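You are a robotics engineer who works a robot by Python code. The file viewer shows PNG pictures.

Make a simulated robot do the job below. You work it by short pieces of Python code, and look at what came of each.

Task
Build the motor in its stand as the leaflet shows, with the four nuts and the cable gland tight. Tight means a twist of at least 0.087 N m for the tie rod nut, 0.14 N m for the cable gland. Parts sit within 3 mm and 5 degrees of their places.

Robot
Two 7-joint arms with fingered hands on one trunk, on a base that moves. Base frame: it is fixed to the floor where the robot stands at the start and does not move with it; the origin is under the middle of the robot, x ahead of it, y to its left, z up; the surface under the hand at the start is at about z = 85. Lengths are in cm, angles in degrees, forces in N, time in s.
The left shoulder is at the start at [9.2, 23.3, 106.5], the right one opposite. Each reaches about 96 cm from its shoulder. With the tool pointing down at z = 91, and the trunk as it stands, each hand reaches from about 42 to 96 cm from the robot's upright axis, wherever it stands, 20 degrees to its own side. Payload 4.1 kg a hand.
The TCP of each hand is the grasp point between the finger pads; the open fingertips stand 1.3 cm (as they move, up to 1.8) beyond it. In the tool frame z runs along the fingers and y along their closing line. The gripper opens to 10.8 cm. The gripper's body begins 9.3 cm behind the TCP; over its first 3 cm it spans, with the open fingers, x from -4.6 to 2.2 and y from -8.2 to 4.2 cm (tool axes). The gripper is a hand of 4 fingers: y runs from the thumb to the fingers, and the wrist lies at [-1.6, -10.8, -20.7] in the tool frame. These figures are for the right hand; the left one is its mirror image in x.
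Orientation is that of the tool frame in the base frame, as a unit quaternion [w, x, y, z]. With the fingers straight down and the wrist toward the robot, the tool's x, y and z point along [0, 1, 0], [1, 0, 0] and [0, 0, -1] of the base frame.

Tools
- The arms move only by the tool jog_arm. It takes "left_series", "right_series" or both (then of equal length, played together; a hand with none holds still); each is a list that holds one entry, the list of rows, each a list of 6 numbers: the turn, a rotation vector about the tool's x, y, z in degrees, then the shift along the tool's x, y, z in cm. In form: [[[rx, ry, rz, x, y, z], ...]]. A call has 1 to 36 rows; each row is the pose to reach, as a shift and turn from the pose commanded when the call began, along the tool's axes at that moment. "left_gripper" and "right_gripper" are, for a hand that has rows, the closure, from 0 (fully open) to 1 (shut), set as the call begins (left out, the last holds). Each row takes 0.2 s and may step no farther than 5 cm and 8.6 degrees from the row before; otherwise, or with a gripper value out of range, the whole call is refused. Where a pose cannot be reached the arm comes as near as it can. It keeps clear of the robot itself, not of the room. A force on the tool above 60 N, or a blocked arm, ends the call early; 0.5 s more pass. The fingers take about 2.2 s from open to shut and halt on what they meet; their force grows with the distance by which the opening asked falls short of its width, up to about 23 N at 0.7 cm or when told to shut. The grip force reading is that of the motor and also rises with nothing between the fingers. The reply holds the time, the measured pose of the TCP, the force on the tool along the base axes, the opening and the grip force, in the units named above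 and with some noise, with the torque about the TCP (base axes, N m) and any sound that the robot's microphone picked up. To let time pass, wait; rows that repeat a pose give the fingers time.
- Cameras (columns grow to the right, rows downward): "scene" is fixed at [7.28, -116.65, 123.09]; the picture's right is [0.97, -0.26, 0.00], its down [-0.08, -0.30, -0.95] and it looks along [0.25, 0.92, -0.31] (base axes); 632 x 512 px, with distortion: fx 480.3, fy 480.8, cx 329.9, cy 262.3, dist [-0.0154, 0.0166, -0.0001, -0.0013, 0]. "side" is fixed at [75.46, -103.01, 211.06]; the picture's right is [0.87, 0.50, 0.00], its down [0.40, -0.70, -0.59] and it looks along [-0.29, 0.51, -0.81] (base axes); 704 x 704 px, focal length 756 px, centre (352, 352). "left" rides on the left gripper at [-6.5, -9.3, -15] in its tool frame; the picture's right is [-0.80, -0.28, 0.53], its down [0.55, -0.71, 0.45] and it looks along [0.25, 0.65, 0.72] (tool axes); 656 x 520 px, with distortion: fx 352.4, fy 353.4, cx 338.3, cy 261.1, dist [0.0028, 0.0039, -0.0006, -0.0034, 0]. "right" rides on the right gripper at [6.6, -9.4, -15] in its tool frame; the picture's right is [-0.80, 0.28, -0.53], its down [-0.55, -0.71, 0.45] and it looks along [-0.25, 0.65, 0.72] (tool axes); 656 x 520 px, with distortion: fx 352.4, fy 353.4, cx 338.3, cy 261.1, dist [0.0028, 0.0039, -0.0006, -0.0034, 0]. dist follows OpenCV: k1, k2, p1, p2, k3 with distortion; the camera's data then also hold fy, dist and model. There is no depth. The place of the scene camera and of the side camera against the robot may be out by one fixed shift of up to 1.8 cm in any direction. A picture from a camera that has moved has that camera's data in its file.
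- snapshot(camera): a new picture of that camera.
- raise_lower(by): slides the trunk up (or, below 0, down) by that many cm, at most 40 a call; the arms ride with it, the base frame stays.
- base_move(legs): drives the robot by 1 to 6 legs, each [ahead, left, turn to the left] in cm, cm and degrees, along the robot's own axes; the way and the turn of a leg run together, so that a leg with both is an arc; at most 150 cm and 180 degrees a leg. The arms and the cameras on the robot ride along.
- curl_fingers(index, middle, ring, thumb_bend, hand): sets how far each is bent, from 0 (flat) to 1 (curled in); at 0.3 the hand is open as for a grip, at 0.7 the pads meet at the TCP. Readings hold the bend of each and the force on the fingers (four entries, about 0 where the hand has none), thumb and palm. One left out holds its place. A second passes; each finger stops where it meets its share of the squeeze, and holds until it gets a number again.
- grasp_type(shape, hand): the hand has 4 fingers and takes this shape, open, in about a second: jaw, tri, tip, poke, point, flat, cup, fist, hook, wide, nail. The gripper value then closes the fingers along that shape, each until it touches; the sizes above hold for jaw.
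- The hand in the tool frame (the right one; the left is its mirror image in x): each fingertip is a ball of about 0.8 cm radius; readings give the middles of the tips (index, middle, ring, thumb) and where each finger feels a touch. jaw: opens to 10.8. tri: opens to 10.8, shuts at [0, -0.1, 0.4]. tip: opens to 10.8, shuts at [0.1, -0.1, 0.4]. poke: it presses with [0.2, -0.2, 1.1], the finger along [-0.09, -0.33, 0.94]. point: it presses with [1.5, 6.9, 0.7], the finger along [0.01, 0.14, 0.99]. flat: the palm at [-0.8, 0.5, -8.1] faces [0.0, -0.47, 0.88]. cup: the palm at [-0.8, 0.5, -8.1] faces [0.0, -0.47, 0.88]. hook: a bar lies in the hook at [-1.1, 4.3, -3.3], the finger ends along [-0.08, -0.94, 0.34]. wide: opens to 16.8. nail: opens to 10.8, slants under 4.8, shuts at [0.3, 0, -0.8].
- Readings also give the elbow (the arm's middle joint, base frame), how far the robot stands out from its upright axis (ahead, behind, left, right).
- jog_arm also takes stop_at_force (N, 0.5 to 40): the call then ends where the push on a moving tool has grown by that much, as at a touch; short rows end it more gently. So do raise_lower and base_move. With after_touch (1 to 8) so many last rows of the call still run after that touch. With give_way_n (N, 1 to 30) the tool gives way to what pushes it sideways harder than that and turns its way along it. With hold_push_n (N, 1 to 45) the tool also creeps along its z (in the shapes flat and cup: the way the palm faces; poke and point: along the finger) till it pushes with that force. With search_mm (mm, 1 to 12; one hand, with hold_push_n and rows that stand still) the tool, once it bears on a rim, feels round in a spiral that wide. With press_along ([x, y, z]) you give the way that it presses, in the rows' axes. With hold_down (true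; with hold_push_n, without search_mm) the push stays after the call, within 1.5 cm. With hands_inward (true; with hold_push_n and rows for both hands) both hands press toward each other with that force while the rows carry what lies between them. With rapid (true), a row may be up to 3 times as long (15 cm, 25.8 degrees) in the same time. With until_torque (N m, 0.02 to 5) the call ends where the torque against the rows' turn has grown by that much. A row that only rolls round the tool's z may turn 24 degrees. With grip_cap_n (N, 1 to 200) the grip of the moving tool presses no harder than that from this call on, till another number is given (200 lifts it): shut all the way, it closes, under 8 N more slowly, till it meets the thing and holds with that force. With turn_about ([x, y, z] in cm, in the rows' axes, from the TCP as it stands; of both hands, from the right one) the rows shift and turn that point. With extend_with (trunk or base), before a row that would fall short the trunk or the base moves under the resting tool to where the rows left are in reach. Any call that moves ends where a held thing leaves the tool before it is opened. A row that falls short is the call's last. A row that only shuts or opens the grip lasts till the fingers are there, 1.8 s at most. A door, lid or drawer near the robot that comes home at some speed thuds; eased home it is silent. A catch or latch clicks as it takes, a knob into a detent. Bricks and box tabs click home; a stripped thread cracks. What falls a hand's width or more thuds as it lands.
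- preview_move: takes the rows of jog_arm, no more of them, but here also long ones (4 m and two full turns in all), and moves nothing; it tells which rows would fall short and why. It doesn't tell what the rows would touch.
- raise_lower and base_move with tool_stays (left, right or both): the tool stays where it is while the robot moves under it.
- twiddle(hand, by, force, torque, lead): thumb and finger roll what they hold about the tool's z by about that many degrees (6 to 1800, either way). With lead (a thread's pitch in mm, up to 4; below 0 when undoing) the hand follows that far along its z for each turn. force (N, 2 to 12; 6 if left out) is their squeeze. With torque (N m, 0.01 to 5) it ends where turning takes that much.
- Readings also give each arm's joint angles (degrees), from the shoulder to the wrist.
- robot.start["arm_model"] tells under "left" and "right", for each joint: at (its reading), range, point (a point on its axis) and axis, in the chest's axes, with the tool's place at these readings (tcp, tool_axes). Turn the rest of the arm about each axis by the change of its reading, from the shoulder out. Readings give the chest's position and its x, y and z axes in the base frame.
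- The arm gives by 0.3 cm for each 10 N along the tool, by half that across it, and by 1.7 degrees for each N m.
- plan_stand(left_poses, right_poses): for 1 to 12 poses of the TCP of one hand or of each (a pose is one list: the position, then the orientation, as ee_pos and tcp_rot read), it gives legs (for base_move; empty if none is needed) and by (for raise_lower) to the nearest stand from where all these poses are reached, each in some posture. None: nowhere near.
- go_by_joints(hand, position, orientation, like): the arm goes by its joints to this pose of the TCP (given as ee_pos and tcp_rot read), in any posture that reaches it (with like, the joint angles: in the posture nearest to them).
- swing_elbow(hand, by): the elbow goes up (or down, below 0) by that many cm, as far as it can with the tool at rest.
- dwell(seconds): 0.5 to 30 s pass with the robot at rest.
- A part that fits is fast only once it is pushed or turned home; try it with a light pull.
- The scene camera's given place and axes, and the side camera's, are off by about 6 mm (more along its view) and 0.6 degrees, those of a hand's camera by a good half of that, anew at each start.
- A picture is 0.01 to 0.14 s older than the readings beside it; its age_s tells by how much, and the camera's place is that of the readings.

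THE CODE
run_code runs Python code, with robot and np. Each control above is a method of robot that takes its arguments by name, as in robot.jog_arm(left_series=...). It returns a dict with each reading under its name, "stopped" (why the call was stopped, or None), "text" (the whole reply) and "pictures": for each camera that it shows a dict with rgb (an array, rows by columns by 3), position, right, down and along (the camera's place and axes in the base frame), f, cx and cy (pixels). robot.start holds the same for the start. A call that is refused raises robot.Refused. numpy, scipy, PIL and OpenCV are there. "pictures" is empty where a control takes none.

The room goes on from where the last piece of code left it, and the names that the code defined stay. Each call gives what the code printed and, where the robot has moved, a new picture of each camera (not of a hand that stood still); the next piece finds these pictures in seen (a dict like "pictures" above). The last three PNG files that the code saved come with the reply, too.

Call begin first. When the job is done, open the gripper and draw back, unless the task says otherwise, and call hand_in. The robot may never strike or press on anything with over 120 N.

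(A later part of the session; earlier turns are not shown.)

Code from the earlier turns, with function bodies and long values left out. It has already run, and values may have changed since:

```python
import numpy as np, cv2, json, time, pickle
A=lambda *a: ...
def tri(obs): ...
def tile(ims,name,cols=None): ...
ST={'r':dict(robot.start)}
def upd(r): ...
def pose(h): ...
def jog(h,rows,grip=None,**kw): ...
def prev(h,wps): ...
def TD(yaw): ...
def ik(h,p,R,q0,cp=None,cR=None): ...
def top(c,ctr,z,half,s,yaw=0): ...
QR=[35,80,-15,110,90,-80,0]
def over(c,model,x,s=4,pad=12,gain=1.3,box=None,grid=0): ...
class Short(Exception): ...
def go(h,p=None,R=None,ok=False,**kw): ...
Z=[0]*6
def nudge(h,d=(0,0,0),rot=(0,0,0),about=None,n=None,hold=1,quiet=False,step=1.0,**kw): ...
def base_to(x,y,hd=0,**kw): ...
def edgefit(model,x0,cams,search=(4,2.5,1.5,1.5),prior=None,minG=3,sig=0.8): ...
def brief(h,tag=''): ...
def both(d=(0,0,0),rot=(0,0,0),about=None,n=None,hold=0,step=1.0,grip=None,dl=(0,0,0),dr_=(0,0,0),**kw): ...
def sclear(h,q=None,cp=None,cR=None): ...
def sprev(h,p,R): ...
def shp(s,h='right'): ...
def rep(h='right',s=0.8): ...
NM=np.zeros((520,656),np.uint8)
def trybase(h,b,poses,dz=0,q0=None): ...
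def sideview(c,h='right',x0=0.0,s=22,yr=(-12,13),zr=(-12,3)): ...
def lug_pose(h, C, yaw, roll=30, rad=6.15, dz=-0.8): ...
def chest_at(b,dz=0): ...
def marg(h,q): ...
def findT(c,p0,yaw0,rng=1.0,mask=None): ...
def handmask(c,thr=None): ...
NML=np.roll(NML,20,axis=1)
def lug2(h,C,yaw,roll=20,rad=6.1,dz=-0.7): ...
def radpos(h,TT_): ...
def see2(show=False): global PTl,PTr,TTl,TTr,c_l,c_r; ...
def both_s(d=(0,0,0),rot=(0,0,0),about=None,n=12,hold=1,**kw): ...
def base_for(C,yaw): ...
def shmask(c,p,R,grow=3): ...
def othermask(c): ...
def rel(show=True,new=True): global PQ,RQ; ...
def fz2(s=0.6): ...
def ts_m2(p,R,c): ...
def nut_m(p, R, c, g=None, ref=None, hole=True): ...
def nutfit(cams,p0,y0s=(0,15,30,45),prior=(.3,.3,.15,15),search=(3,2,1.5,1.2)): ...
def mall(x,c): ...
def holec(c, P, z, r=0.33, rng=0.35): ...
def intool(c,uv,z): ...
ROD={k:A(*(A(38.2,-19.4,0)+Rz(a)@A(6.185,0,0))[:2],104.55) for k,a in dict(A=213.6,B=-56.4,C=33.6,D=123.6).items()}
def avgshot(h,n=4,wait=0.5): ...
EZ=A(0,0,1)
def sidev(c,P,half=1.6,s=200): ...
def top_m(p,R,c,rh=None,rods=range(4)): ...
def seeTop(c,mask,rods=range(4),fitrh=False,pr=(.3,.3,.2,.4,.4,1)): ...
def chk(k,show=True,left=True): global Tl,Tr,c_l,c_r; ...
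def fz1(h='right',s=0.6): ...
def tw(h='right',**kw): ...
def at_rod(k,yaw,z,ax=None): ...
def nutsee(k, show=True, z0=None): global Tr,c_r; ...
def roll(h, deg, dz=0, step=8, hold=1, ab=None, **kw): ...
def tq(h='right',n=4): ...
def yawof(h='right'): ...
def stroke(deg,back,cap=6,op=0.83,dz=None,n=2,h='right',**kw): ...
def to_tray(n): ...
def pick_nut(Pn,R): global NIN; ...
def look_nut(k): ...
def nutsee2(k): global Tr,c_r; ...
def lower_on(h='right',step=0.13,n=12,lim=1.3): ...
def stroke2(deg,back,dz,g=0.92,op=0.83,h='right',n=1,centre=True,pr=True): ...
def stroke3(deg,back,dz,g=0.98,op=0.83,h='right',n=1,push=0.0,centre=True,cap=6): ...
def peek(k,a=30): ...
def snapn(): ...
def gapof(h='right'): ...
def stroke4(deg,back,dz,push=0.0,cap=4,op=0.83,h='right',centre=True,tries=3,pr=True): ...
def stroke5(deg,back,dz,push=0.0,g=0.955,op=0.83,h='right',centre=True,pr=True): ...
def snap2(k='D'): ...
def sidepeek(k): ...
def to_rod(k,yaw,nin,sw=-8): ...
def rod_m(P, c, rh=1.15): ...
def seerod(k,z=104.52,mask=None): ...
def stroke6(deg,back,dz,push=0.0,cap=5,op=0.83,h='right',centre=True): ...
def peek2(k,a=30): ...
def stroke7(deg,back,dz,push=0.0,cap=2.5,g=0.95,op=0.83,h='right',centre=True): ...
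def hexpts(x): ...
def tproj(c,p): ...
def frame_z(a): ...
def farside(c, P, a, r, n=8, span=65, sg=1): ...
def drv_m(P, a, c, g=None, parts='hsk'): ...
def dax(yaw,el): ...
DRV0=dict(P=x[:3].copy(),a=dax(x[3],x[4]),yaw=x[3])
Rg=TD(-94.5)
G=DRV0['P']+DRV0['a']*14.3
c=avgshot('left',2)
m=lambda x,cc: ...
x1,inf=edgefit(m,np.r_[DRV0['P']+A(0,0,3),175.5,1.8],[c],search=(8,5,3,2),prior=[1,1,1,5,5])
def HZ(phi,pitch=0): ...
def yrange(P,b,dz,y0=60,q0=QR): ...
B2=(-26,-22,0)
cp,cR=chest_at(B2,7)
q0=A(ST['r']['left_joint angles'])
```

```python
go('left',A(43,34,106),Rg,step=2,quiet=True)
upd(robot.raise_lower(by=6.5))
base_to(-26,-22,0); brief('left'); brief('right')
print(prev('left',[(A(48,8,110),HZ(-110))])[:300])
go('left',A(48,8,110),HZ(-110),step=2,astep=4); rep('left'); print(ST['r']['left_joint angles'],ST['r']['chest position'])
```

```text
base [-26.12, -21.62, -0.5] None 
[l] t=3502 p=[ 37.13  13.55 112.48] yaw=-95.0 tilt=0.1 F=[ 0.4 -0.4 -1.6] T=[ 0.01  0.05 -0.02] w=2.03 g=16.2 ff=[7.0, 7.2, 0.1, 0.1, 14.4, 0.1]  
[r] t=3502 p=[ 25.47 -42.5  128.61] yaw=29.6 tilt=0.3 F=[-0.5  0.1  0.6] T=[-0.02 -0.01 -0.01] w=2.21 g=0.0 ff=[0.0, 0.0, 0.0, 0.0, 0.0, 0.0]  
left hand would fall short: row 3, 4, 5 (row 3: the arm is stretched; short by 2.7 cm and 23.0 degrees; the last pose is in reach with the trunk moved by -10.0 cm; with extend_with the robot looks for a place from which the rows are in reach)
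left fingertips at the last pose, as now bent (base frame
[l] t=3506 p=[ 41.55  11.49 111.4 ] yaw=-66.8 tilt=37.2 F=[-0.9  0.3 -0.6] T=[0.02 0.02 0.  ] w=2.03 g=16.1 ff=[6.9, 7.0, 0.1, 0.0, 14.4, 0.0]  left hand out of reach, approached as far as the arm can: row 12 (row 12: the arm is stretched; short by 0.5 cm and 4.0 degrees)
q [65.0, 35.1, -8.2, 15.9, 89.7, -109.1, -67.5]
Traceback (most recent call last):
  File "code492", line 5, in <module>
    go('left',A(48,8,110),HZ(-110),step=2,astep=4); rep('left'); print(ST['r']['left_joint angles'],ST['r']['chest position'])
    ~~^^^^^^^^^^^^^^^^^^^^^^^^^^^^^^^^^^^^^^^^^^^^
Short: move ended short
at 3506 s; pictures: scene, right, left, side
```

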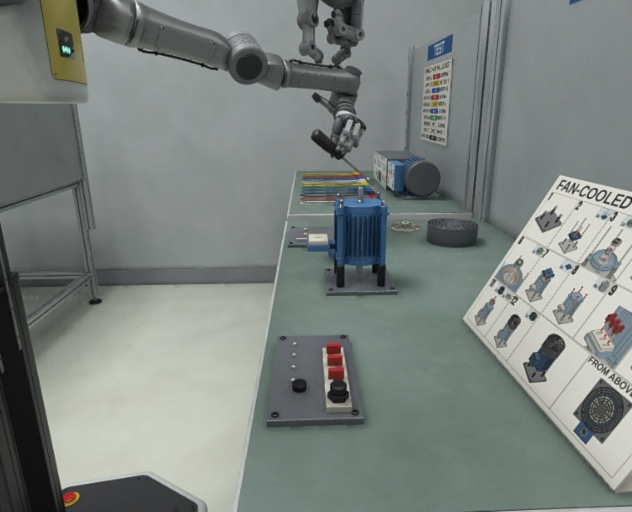

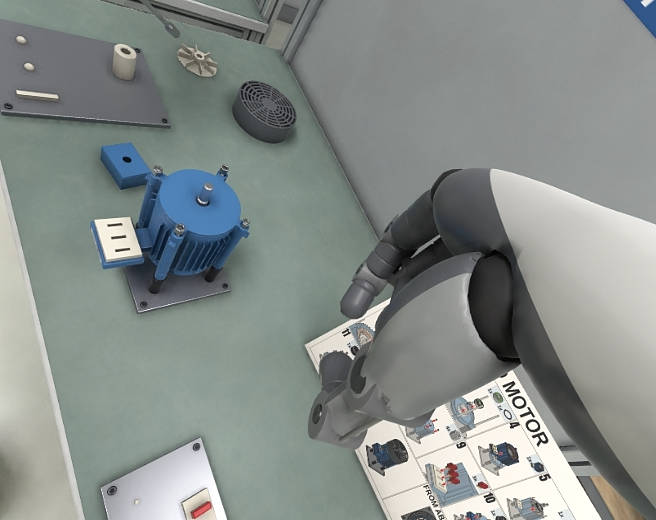

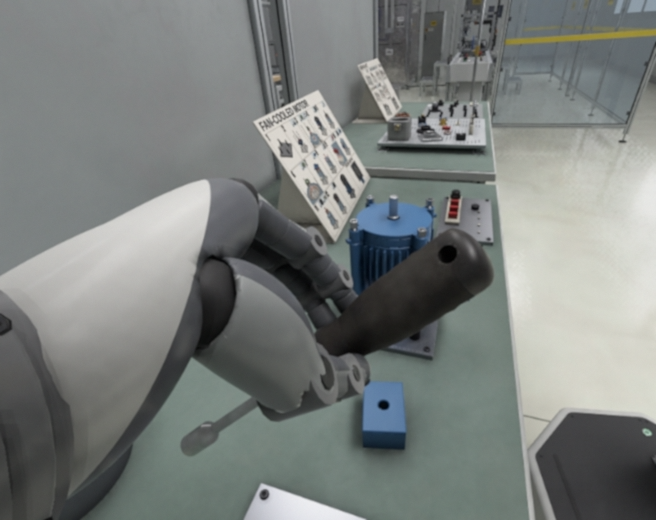

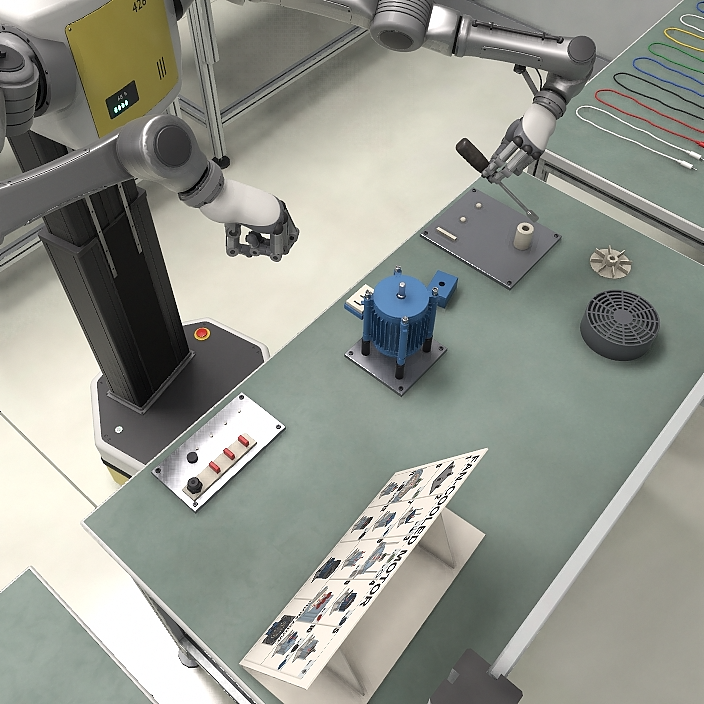

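```python
def sgo(h,p,R,**kw):
    t=prev(h,[(A(p),R)])
    if 'every row is in reach' not in t: print(t[:300]); raise Short('preview')
    return go(h,A(p),R,**kw)
p,R=pose('left')
for w in ([(A(34,0,115),R),(A(38,0,112),HZ(-90))],[(A(34,0,115),R),(A(42,-2,110),HZ(-95))]):
    print(prev('left',w)[:200])
sgo('left',A(34,0,116),R,step=2,quiet=True)
sgo('left',A(38,0,113),HZ(-90),step=2,astep=4); rep('left'); print(ST['r']['left_joint angles'],ST['r']['chest position'])
```

```text
every row is in reach
left fingertips at the last pose, as now bent (base frame): [[39.2, -0.6, 113.1], [39.3, -0.6, 111.2], [37.0, 6.9, 109.3], [35.6, -0.5, 112.0]]
every row is in reach
left fingertips at the last pose, as now bent (base frame): [[43.1, -2.8, 111.0], [43.2, -2.8, 109.1], [41.7, 4.9, 107.3], [39.6, -2.4, 110.0]]
[l] t=3512 p=[ 37.96  -0.08 112.99] yaw=-0.1 tilt=90.0 F=[ 0.2 -0.3 -1.5] T=[ 0.   -0.02 -0.02] w=2.08 g=16.1 ff=[6.8, 8.2, 0.1, 0.1, 14.5, 0.1]  
  F [0.15, -0.14, -1.09] T [-0.01 -0.01  0.  ] w 2.08 g 16.2 ff [6.4, 7.8, 0.0, 0.0, 14.0, 0.0] 
     tips [[-1.01, 1.6, 0.39], [0.84, 1.7, 0.32], [2.82, -0.5, -7.1], [0.07, -2.04, 0.29]] touch [[-1.08, 1.09, 0.38], [0.99, 1.11, 0.5], None, [0.05, -1.45, 0.23]]
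[12.2, 27.9, 3.8, 95.3, 103.8, -52.2, 22.9] [-25.69, -21.95, 142.19]
at 3513 s; pictures: scene, left, side
```

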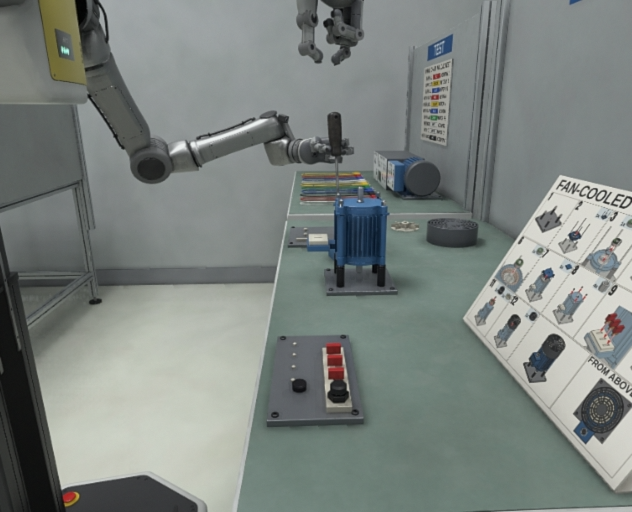

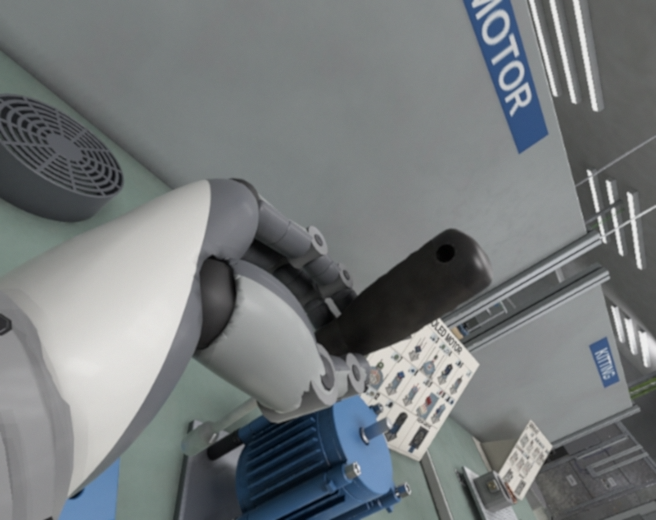

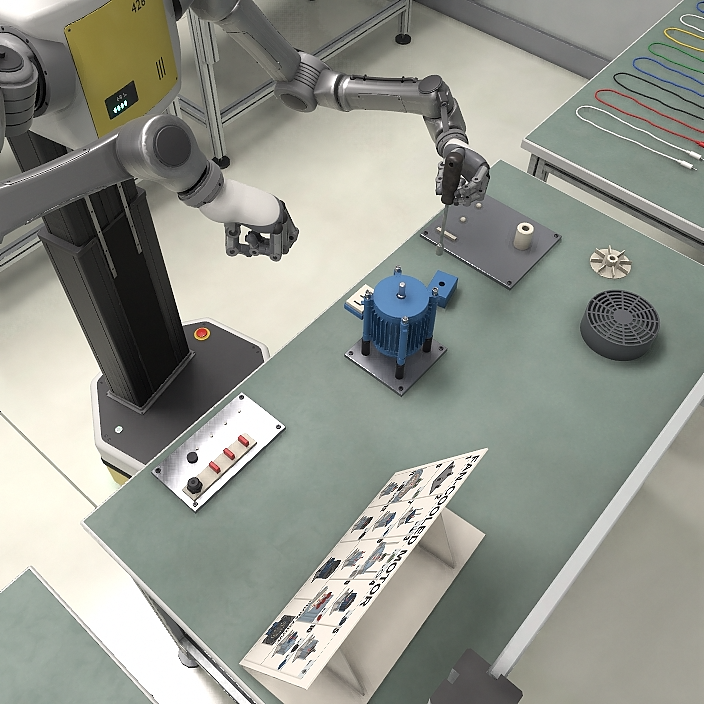

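```python
print(prev('left',[(A(49,-3,112),HZ(-90)),(A(49,-3,102),HZ(-90))])[:200])
sgo('left',A(49,-3,112),HZ(-90),step=2,quiet=True); sgo('left',A(49,-3,102),HZ(-90),step=2); print(ST['r']['left_joint angles'],sclear('left'))
shp('tri','right'); jog('right',[Z]*3,grip=0.45,grip_cap_n=200)
sprev('right',A(49,-3.4,107.5),TD(45))
sgo('right',A(46,-10,120),TD(45),step=3); print(ST['r']['right_joint angles'])
cr=avgshot('right',2); cl=avgshot('left',2); cr['mask']=NM; cl['mask']=NML
def dvec(x): 
    a=A(np.tan(np.radians(x[0])),np.tan(np.radians(x[1])),1); return a/np.linalg.norm(a)
m=lambda x,cc:drv_m(x[:3],dvec(x[3:5]),cc,parts='hk')
x0=A(48.8,-3.4,87.7,0,0)
tile([over(cr,m,x0,4,pad=30),over(cl,m,x0,2,pad=30)],'a.png')
```

```text
every row is in reach
left fingertips at the last pose, as now bent (base frame): [[50.5, -3.5, 103.0], [50.6, -3.5, 101.1], [48.5, 4.0, 99.1], [46.9, -3.4, 101.8]]
[l] t=3517 p=[ 49.08  -3.06 101.86] yaw=-0.1 tilt=89.9 F=[-0.2  1.4 -0.8] T=[0.02 0.03 0.01] w=2.09 g=15.9 ff=[6.6, 8.1, 0.0, 0.0, 14.5, 0.0]  
[36.5, 18.9, 9.6, 41.2, 107.8, -64.3, -11.0] {'rotor': 9.7, 'rods': 23.0, 'leaf': 55.9, 'lid': 11.6, 'bench': 9.0}
   right q [ 80.   5. -82.  53.  67. -42.  27.] e0.00 {'rotor': 41.1, 'rods': 15.9, 'leaf': 39.5, 'lid': 31.0, 'bench': 34.4}
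[r] t=3525 p=[ 45.95  -9.99 120.1 ] yaw=45.1 tilt=0.4 F=[0.8 0.6 0.5] T=[ 0.01  0.   -0.01] w=5.82 g=0.0 ff=[0.0, 0.0, 0.0, 0.1, 0.0, 0.0]  
[84.4, 24.4, -76.5, 83.3, 65.4, -54.2, 37.3]
at 3526 s; pictures: scene, right, left, side, a.png
```

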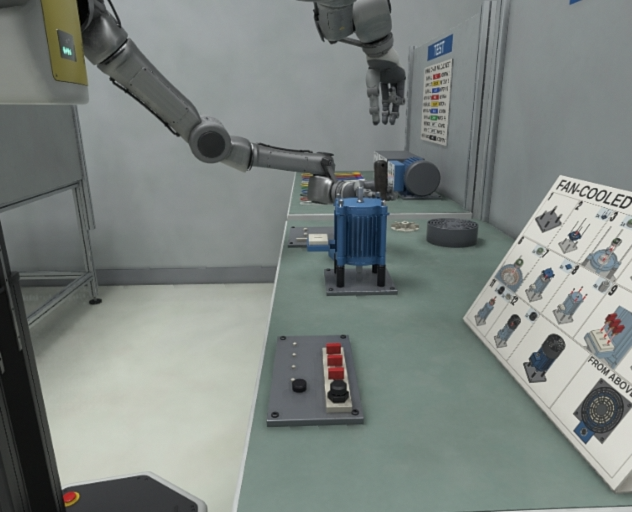

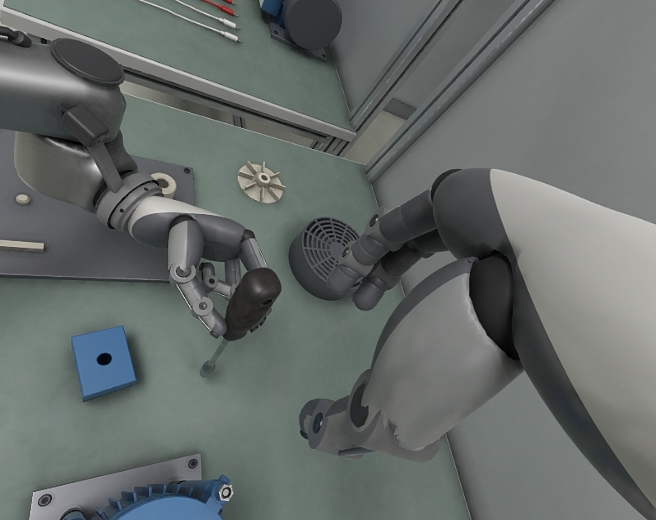

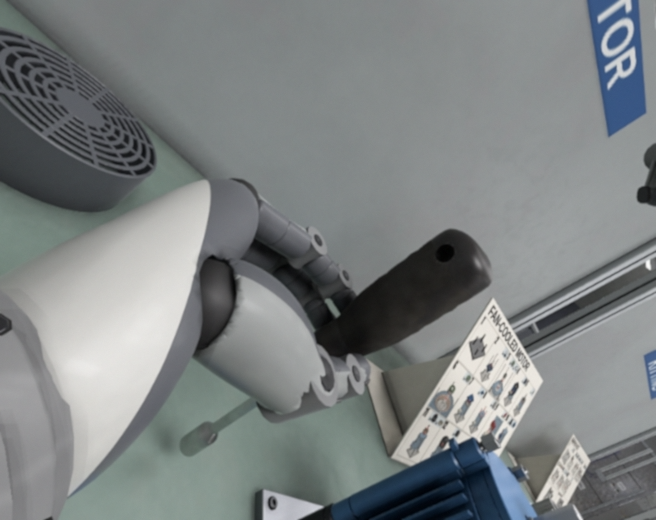

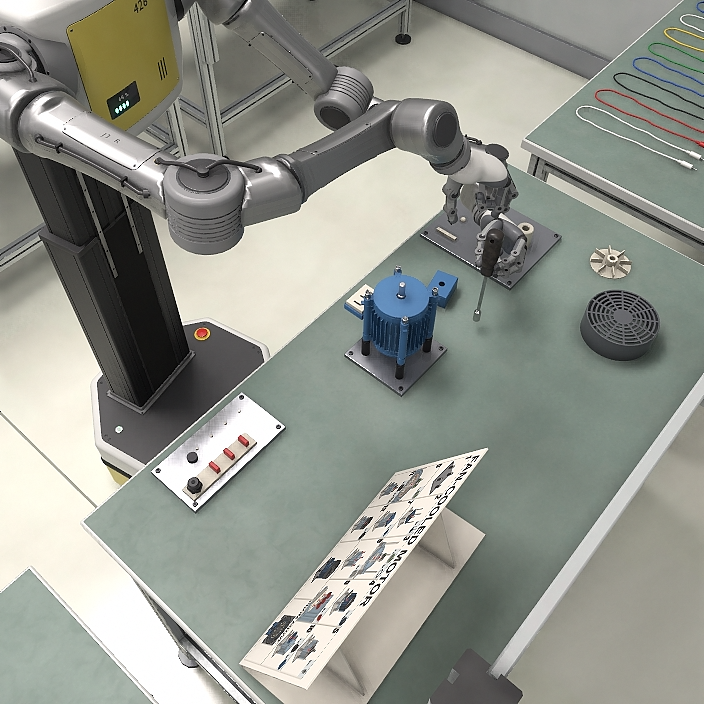

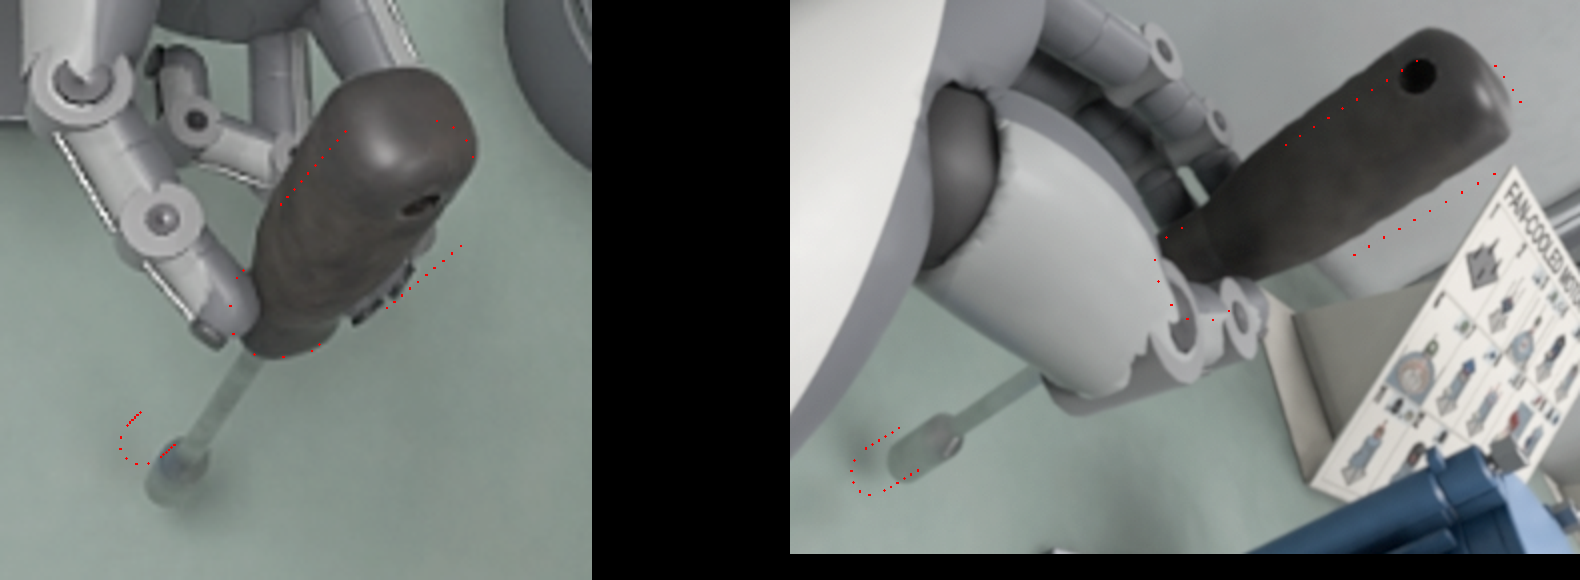

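```python
S1,e1=tri([(cr,(207.5,369.5)),(cl,(198,440))]); S2,e2=tri([(cr,(265,282)),(cl,(467,255))]); print(S1.round(2),e1,S2.round(2),e2)
a=(S2-S1)/np.linalg.norm(S2-S1); x0=np.r_[S1-a*1.1,np.degrees(np.arctan(a[:2]/a[2]))]
cr['mask']=None
x2,inf=edgefit(m,x0,[cr,cl],search=(5,3,2,1.5),prior=[1,1,1,5,5],minG=2); print(x2.round(2),inf)
tile([over(cr,m,x2,5,pad=20),over(cl,m,x2,2.5,pad=20)],'a.png')
pl,Rl=pose('left'); print('tip in left tool',((x2[:3]-pl)@Rl).round(2),'axis',(dvec(x2[3:])@Rl).round(3))
```

```text
[49.3  -4.87 88.57] [0.49 0.88] [ 48.92  -2.37 109.78] [0.01 0.02]
[49.22 -4.91 87.7  -0.98  6.64] used 72/98 med 0.28px in 0.78
tip in left tool [14.19  0.08  1.84] axis [-0.99 -0.01 -0.11]
at 3526 s; pictures: a.png
```

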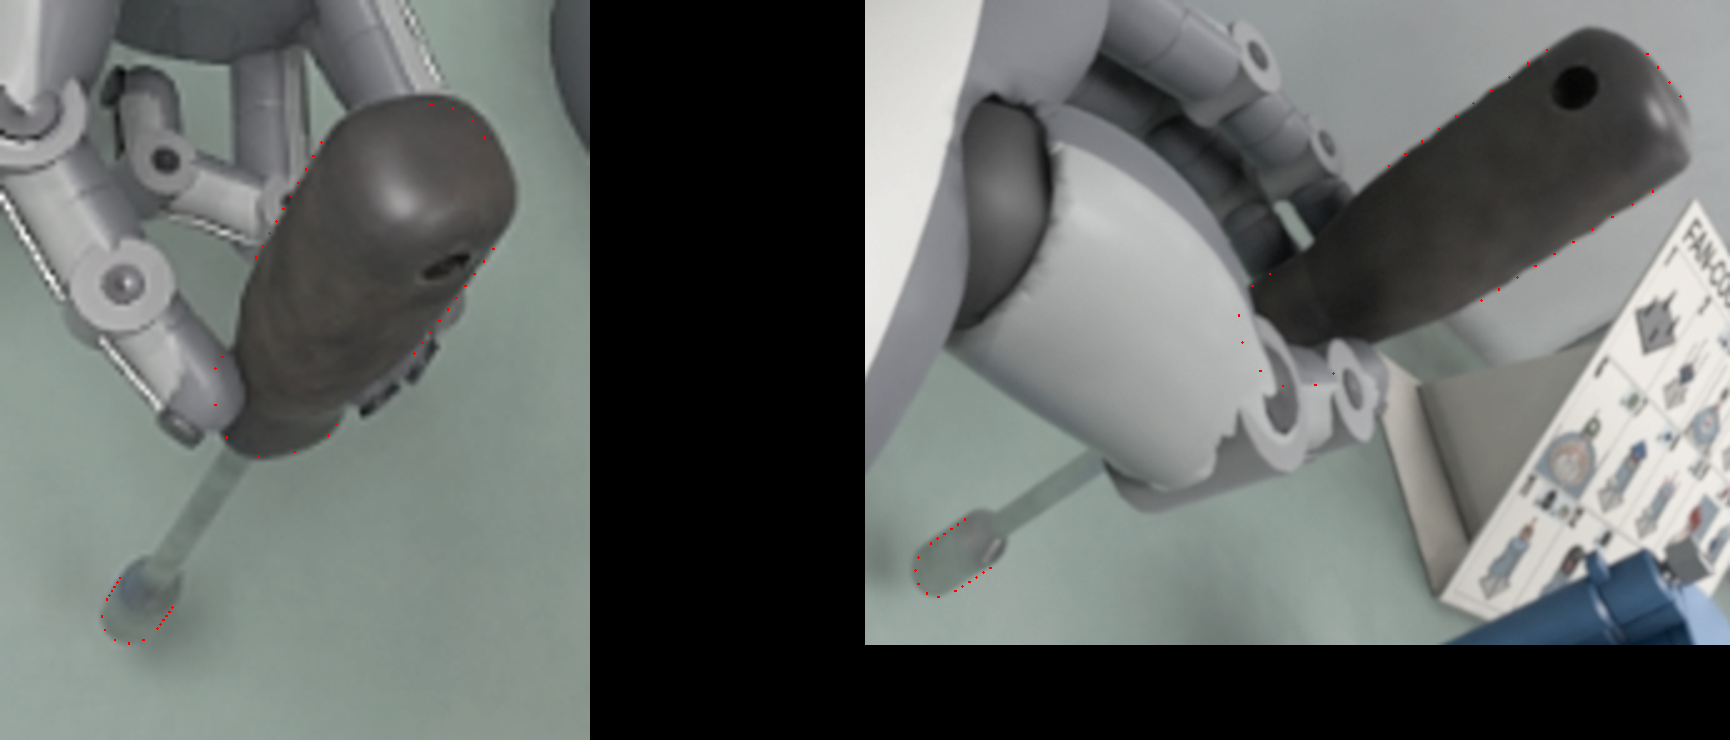

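```python
a=dvec(x2[3:]); w=np.cross(a,EZ); rot=w/np.linalg.norm(w)*np.degrees(np.arccos(a[2]))
tipL=(x2[:3]-pl)@Rl; axL=a@Rl
nudge('left',(0,0,-1),rot,n=6)
pl,Rl=pose('left'); tip=pl+Rl@tipL; print(tip.round(2),(Rl@axL).round(3))
Rr=TD(45); pr=tip+A(0,0,20.2)-Rr@A(-0.05,0.07,0)
sgo('right',pr+A(0,0,6),Rr,step=2)
cr=avgshot('right',2); cl=avgshot('left',2); cl['mask']=NML
x3,inf=edgefit(m,np.r_[tip,0,0],[cr,cl],search=(4,3,2,1.5),prior=[1,1,1,5,5],minG=2); print(x3.round(2),inf)
tile([over(cr,m,x3,4,pad=30),over(cl,m,x3,2,pad=30)],'a.png')
```

```text
[l] t=3528 p=[ 49.11  -3.01 100.8 ] yaw=0.1 tilt=83.6 F=[ 0.3 -0.1 -0.9] T=[-0.02 -0.01 -0.04] w=2.1 g=16.3 ff=[6.3, 7.7, 0.0, 0.0, 13.7, 0.0]  
[48.98 -3.27 86.5 ] [-0.  0.  1.]
[r] t=3531 p=[ 48.9   -3.34 112.75] yaw=45.2 tilt=0.3 F=[-0.5  0.5 -0.5] T=[-0.02  0.    0.01] w=5.82 g=0.1 ff=[0.0, 0.0, 0.0, 0.1, 0.0, 0.0]  
[49.13 -3.44 86.54 -0.77  0.25] used 61/98 med 0.20px in 0.82
at 3532 s; pictures: scene, right, left, side, a.png
```

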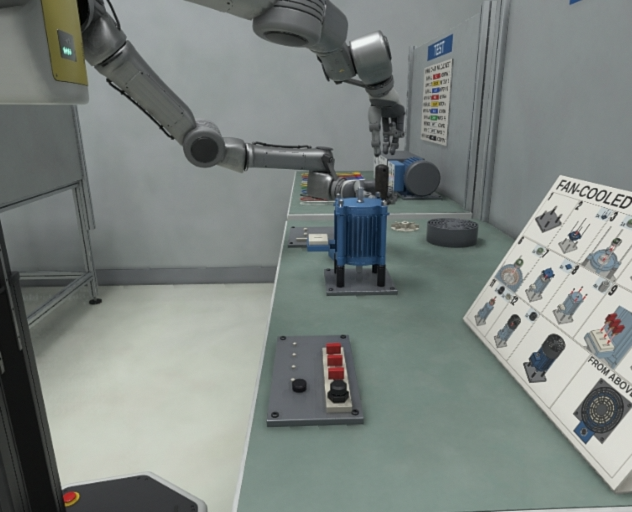

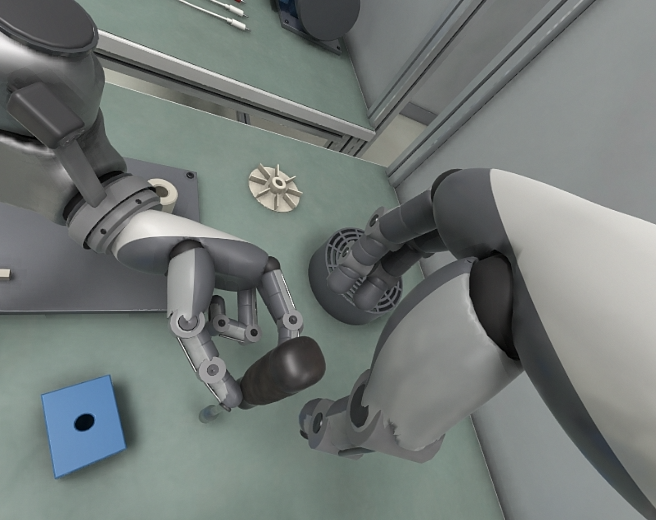

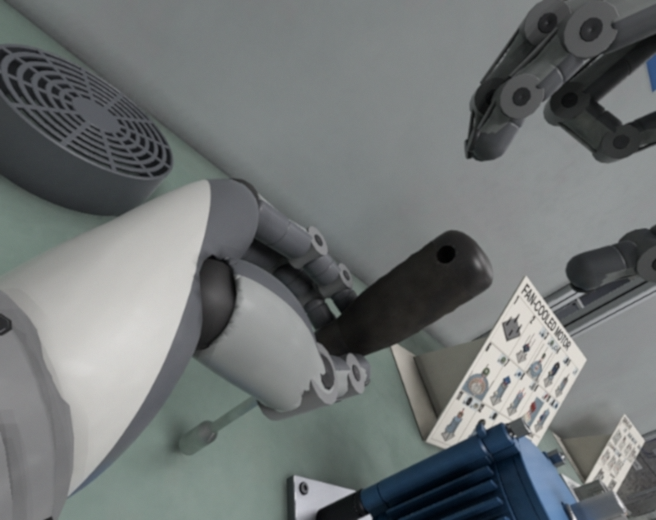

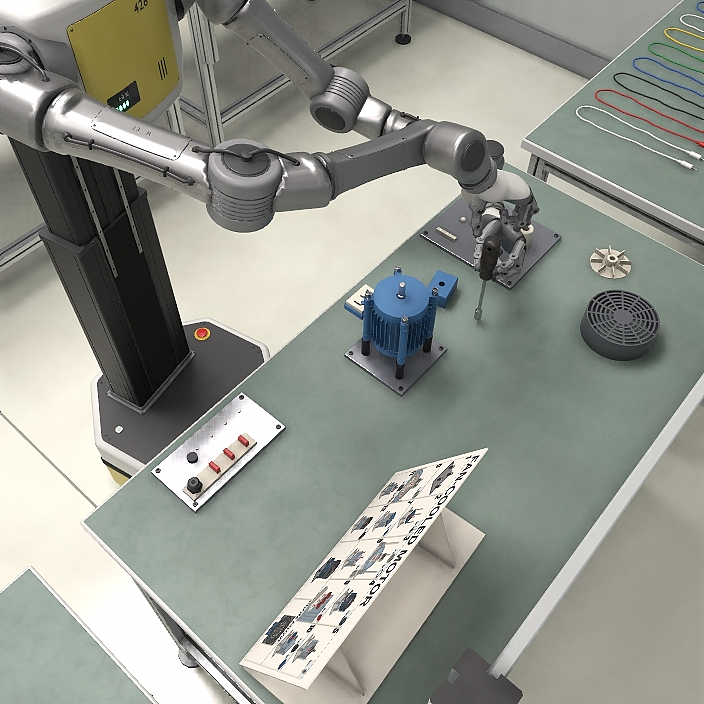

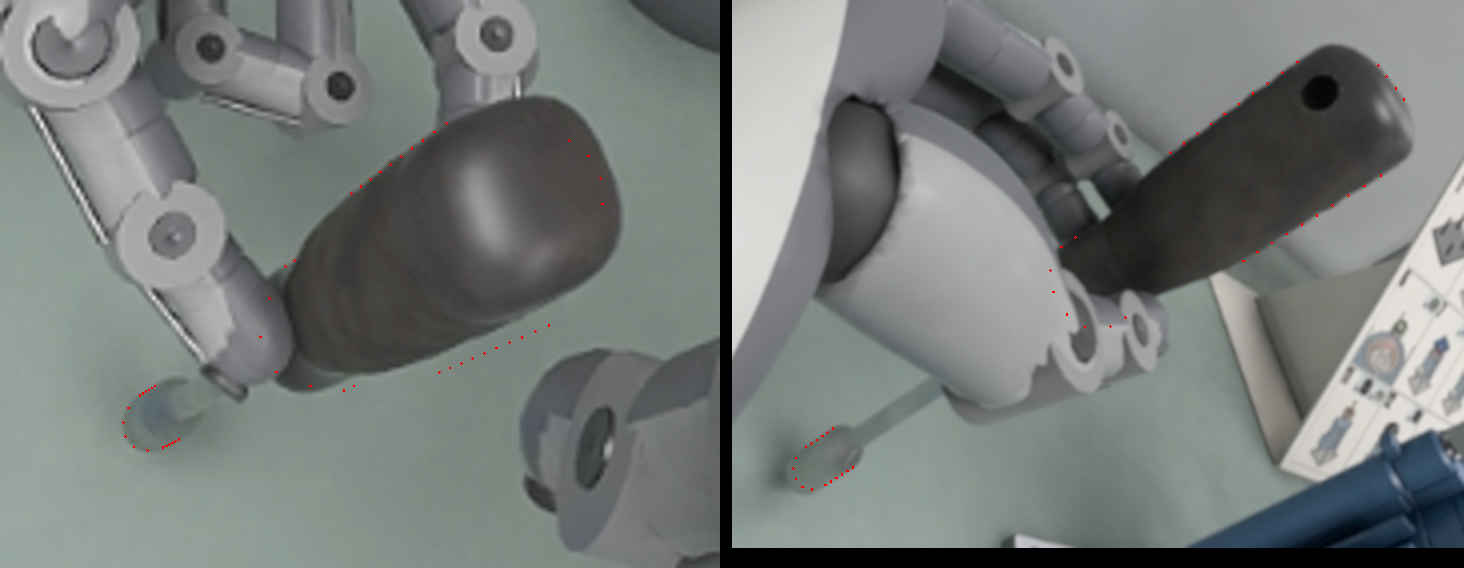

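```python
HT=x3[:3]+dvec(x3[3:])*22.2
p=A(HT[0],HT[1],112.7)-Rr@A(6.6,-9.4,0); sgo('right',p,Rr,step=2)
ct=avgshot('right',2); top(ct,HT,107.5,3.5,110).save('a.png'); print(HT)
```

```text
right hand would fall short: row 1 (row 1: the arm is stretched; short by 7.0 cm and 0.0 degrees; no clear posture reaches the last pose from here; it does with the base 20.0 cm ahead and 0.0 to the left; with extend_with the robot looks for a place from which the rows are in reach)
right fingertips
Traceback (most recent call last):
  File "code497", line 2, in <module>
    p=A(HT[0],HT[1],112.7)-Rr@A(6.6,-9.4,0); sgo('right',p,Rr,step=2)
                                             ~~~^^^^^^^^^^^^^^^^^^^^^
  File "code493", line 3, in sgo
    if 'every row is in reach' not in t: print(t[:300]); raise Short('preview')
                                                         ^^^^^^^^^^^^^^^^^^^^^^
Short: preview
at 3532 s; pictures: scene, side
```

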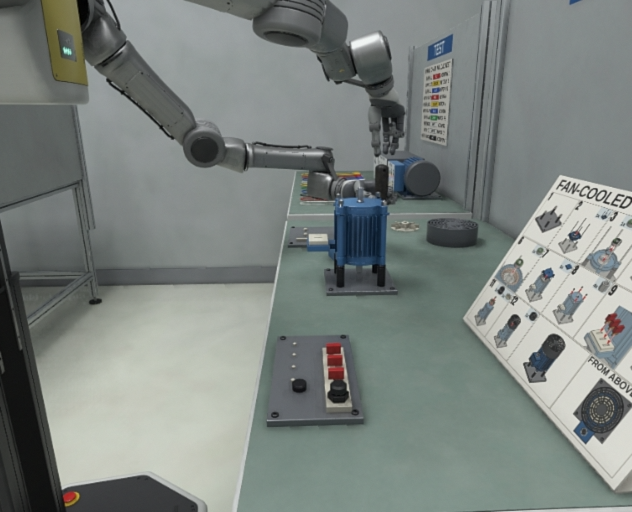

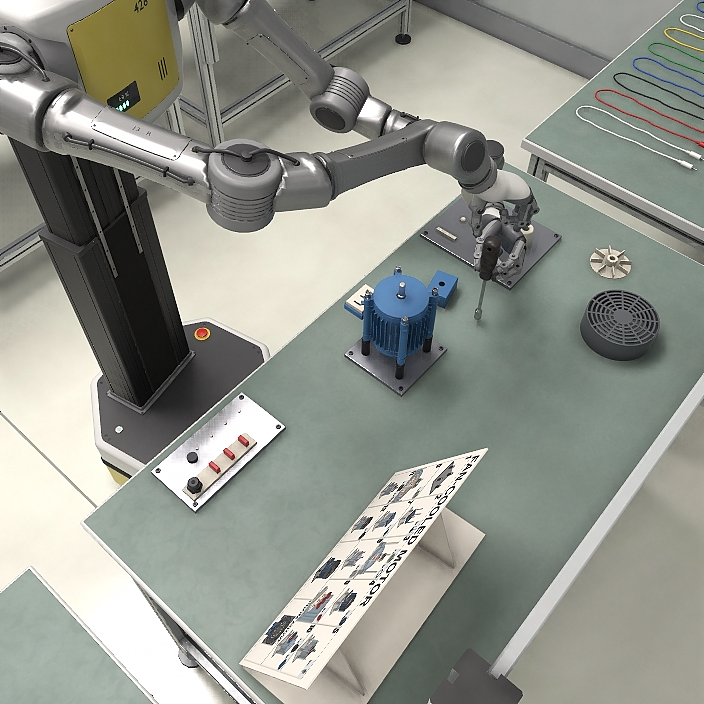

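```python
both((0,0,6),step=1.5); nudge('left',(-9.5,-1,0),step=1.5)
HT2=HT+A(-9.5,-1,6)
ct=avgshot('right',2); top(ct,HT2,113.5,3.5,110).save('a.png'); print(HT2,ct['position'])
```

```text
[l] t=3536 p=[ 39.62  -3.96 106.81] yaw=0.1 tilt=83.6 F=[-0.7  0.9 -2. ] T=[ 0.04 -0.02  0.  ] w=2.1 g=15.6 ff=[6.3, 7.5, 0.0, 0.0, 13.7, 0.0]  
[ 39.33  -4.34 114.74] [ 37.99  -5.06 133.4 ]
at 3536 s; pictures: scene, right, left, side, a.png
```

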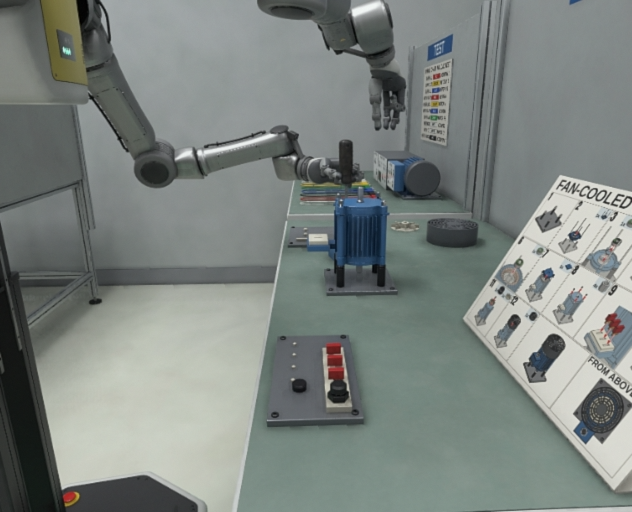

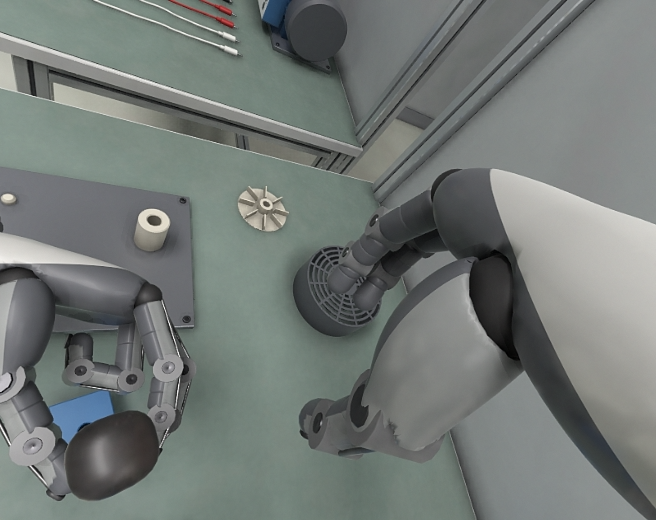

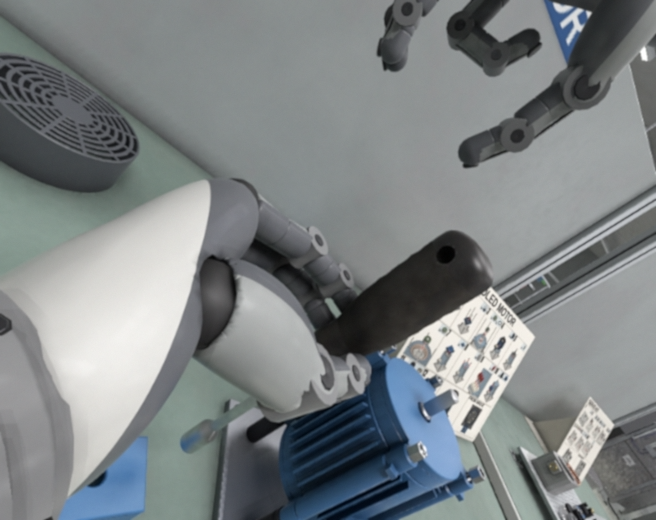

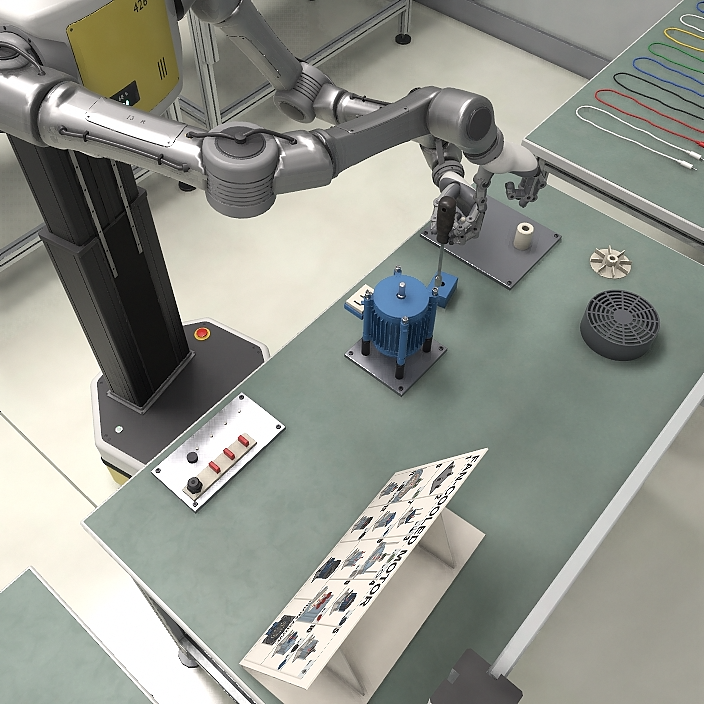

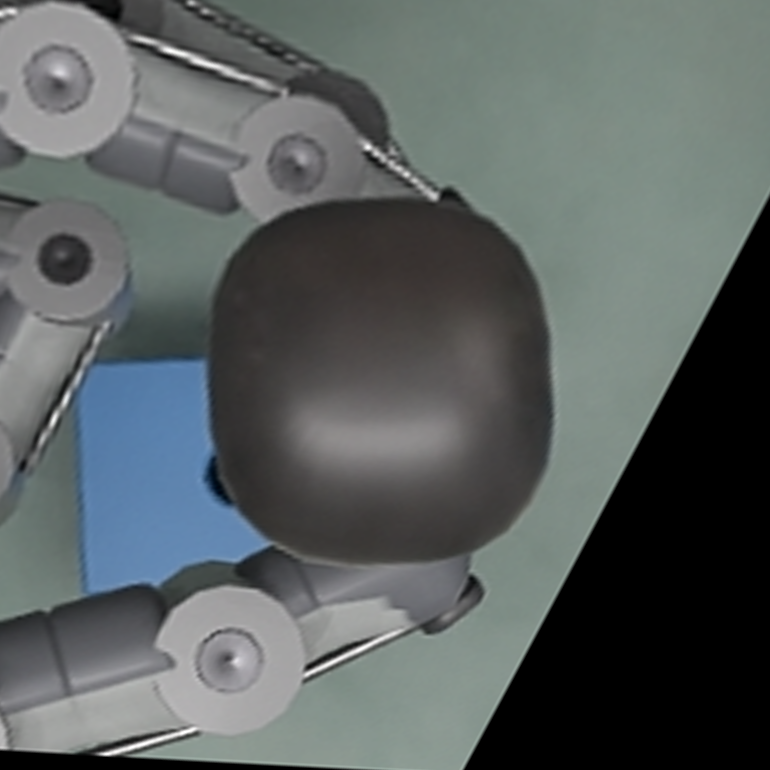

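```python
nudge('left',(7.5,0,0),step=1.5,quiet=True); nudge('left',(0,0,-6),step=1.5)
HG=HT2+A(7.5,0,-6)+A(0.03,0.03,0); Rr=TD(3)
pr=A(HG[0],HG[1],106.75)-Rr@A(-0.05,0.0,0)
print(prev('right',[(pr+A(0,0,8),Rr),(pr,Rr)])[:200]); print(prev('right',[(pr+A(0,0,8),TD(93)),(pr,TD(93))])[:200])
sgo('right',pr+A(0,0,7),Rr,step=2); sgo('right',pr+A(0,0,2),Rr,step=1,stop_at_force=4); sgo('right',pr,Rr,step=1,stop_at_force=4); rep('right'); print(ST['r']['right_joint angles'])
```

```text
[l] t=3540 p=[ 47.05  -3.93 100.87] yaw=0.1 tilt=83.6 F=[-0.1  0.2 -1.8] T=[-0.01 -0.02  0.  ] w=2.1 g=16.3 ff=[6.5, 6.6, 0.1, 0.0, 13.0, 0.0]  
every row is in reach
right fingertips at the last pose, as now bent (base frame): [[50.7, -3.4, 106.2], [50.8, -5.3, 106.3], [46.4, -7.2, 112.7], [43.4, -5.0, 106.4]]
right hand would fall short: row 3 (row 3: the arm is stretched; short by 8.0 cm and 0.0 degrees; the last pose is in reach with the trunk moved by -10.0 cm; with extend_with the robot looks for a pla
[r] t=3542 p=[ 46.93  -4.35 113.57] yaw=2.6 tilt=0.5 F=[ 0.8 -0.7  1. ] T=[-0.05  0.06  0.01] w=5.82 g=0.0 ff=[0.1, 0.0, 0.0, 0.0, 0.0, 0.1]  
[r] t=3544 p=[ 46.76  -4.26 108.73] yaw=3.2 tilt=0.3 F=[-0.5  0.8  0.5] T=[0.   0.02 0.04] w=5.82 g=0.1 ff=[0.0, 0.0, 0.0, 0.1, 0.0, 0.0]  
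[r] t=3545 p=[ 46.98  -4.26 106.86] yaw=2.9 tilt=0.1 F=[0.6 0.  0.4] T=[0.02 0.   0.01] w=5.82 g=0.1 ff=[0.0, 0.1, 0.1, 0.0, 0.0, 0.1]  
  F [-0.11, -0.02, -0.06] T [-0.01  0.03  0.  ] w 5.82 g 0.2 ff [0.0, 0.1, 0.1, 0.1, 0.1, 0.0] 
     tips [[1.0, 3.64, 0.46], [-1.03, 3.74, 0.42], [-2.78, -0.69, -5.98], [-0.37, -3.71, 0.35]] touch None
[78.3, 2.7, -85.4, 60.4, 42.4, -65.8, 84.4]
at 3546 s; pictures: scene, right, left, side
```

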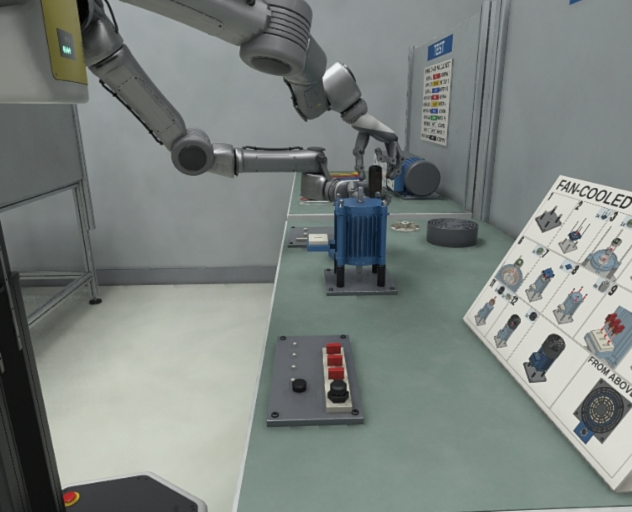

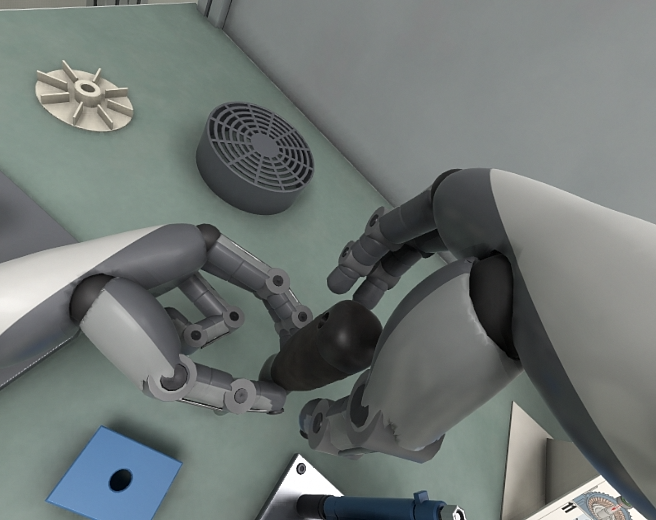

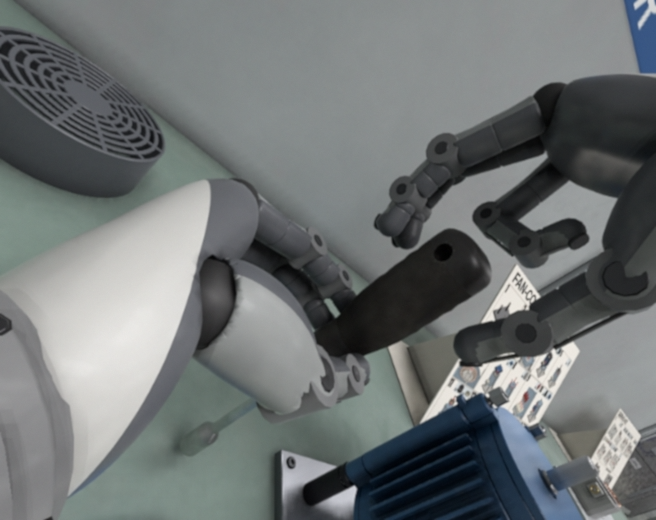

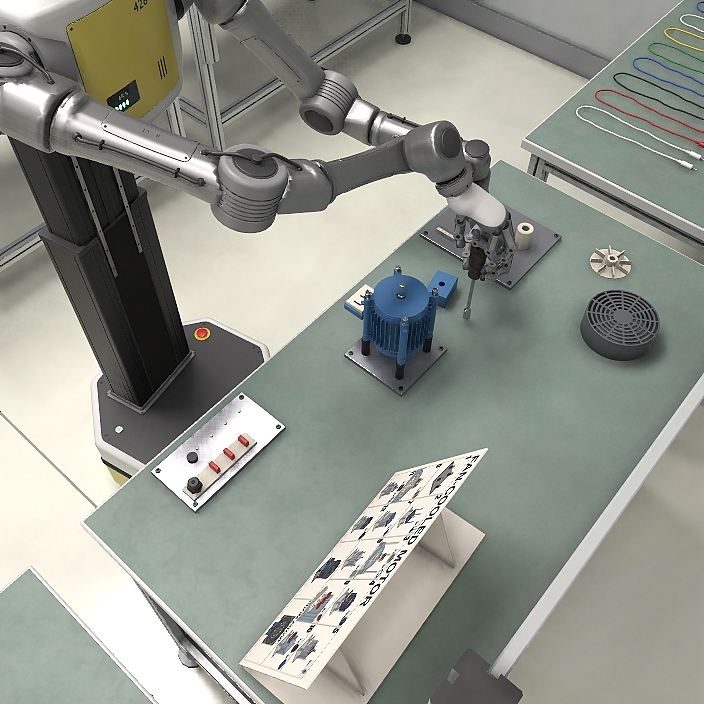

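```python
jog('right',[Z]*10,grip=1.0,grip_cap_n=6); rep('right'); rep('left')
jog('right',[Z]*4,grip=1.0,grip_cap_n=20); rep('right'); rep('left')
pl,Rl=pose('left'); pr_,Rr_=pose('right'); LREL=(Rr_.T@(pl-pr_),Rr_.T@Rl)
```

```text
F [0.6, 0.1, 0.3] T [-0.03  0.   -0.03] w 2.5 g 6.0 ff [4.4, 1.5, 0.1, 0.1, 5.8, 0.0] 
     tips [[0.96, 1.84, 0.46], [-1.02, 1.79, 0.42], [-2.84, -0.47, -7.08], [-0.21, -2.51, 0.3]] touch [[0.61, 1.32, 0.45], [-0.62, 1.3, 0.43], None, [-0.25, -1.88, 0.39]]
  F [-0.5, 0.01, -1.64] T [0.04 0.   0.04] w 2.17 g 16.4 ff [5.9, 6.8, 0.0, 0.0, 12.6, 0.0] 
     tips [[-1.03, 1.52, 0.39], [1.06, 1.62, 0.43], [2.82, -0.5, -7.1], [0.14, -2.03, 0.19]] touch [[-1.1, 0.98, 0.35], [0.95, 1.08, 0.4], None, [0.06, -1.55, 0.25]]
  F [0.2, 0.49, 0.85] T [ 0.01 -0.05 -0.01] w 2.02 g 19.9 ff [12.9, 8.3, 0.0, 0.1, 19.4, 0.1] 
     tips [[1.04, 1.76, 0.5], [-0.96, 1.65, 0.36], [-2.84, -0.47, -7.08], [-0.23, -2.39, 0.33]] touch [[0.64, 1.32, 0.49], [-0.71, 1.37, 0.33], None, [-0.25, -1.88, 0.31]]
  F [-0.19, -0.26, -1.96] T [0.   0.   0.03] w 2.15 g 15.8 ff [6.2, 6.7, 0.0, 0.1, 12.9, 0.0] 
     tips [[-1.03, 1.52, 0.39], [1.06, 1.62, 0.43], [2.82, -0.5, -7.1], [0.03, -1.95, 0.19]] touch [[-1.17, 1.04, 0.43], [1.03, 1.06, 0.45], None, [0.05, -1.4, 0.13]]
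at 3554 s; pictures: scene, right, side
```

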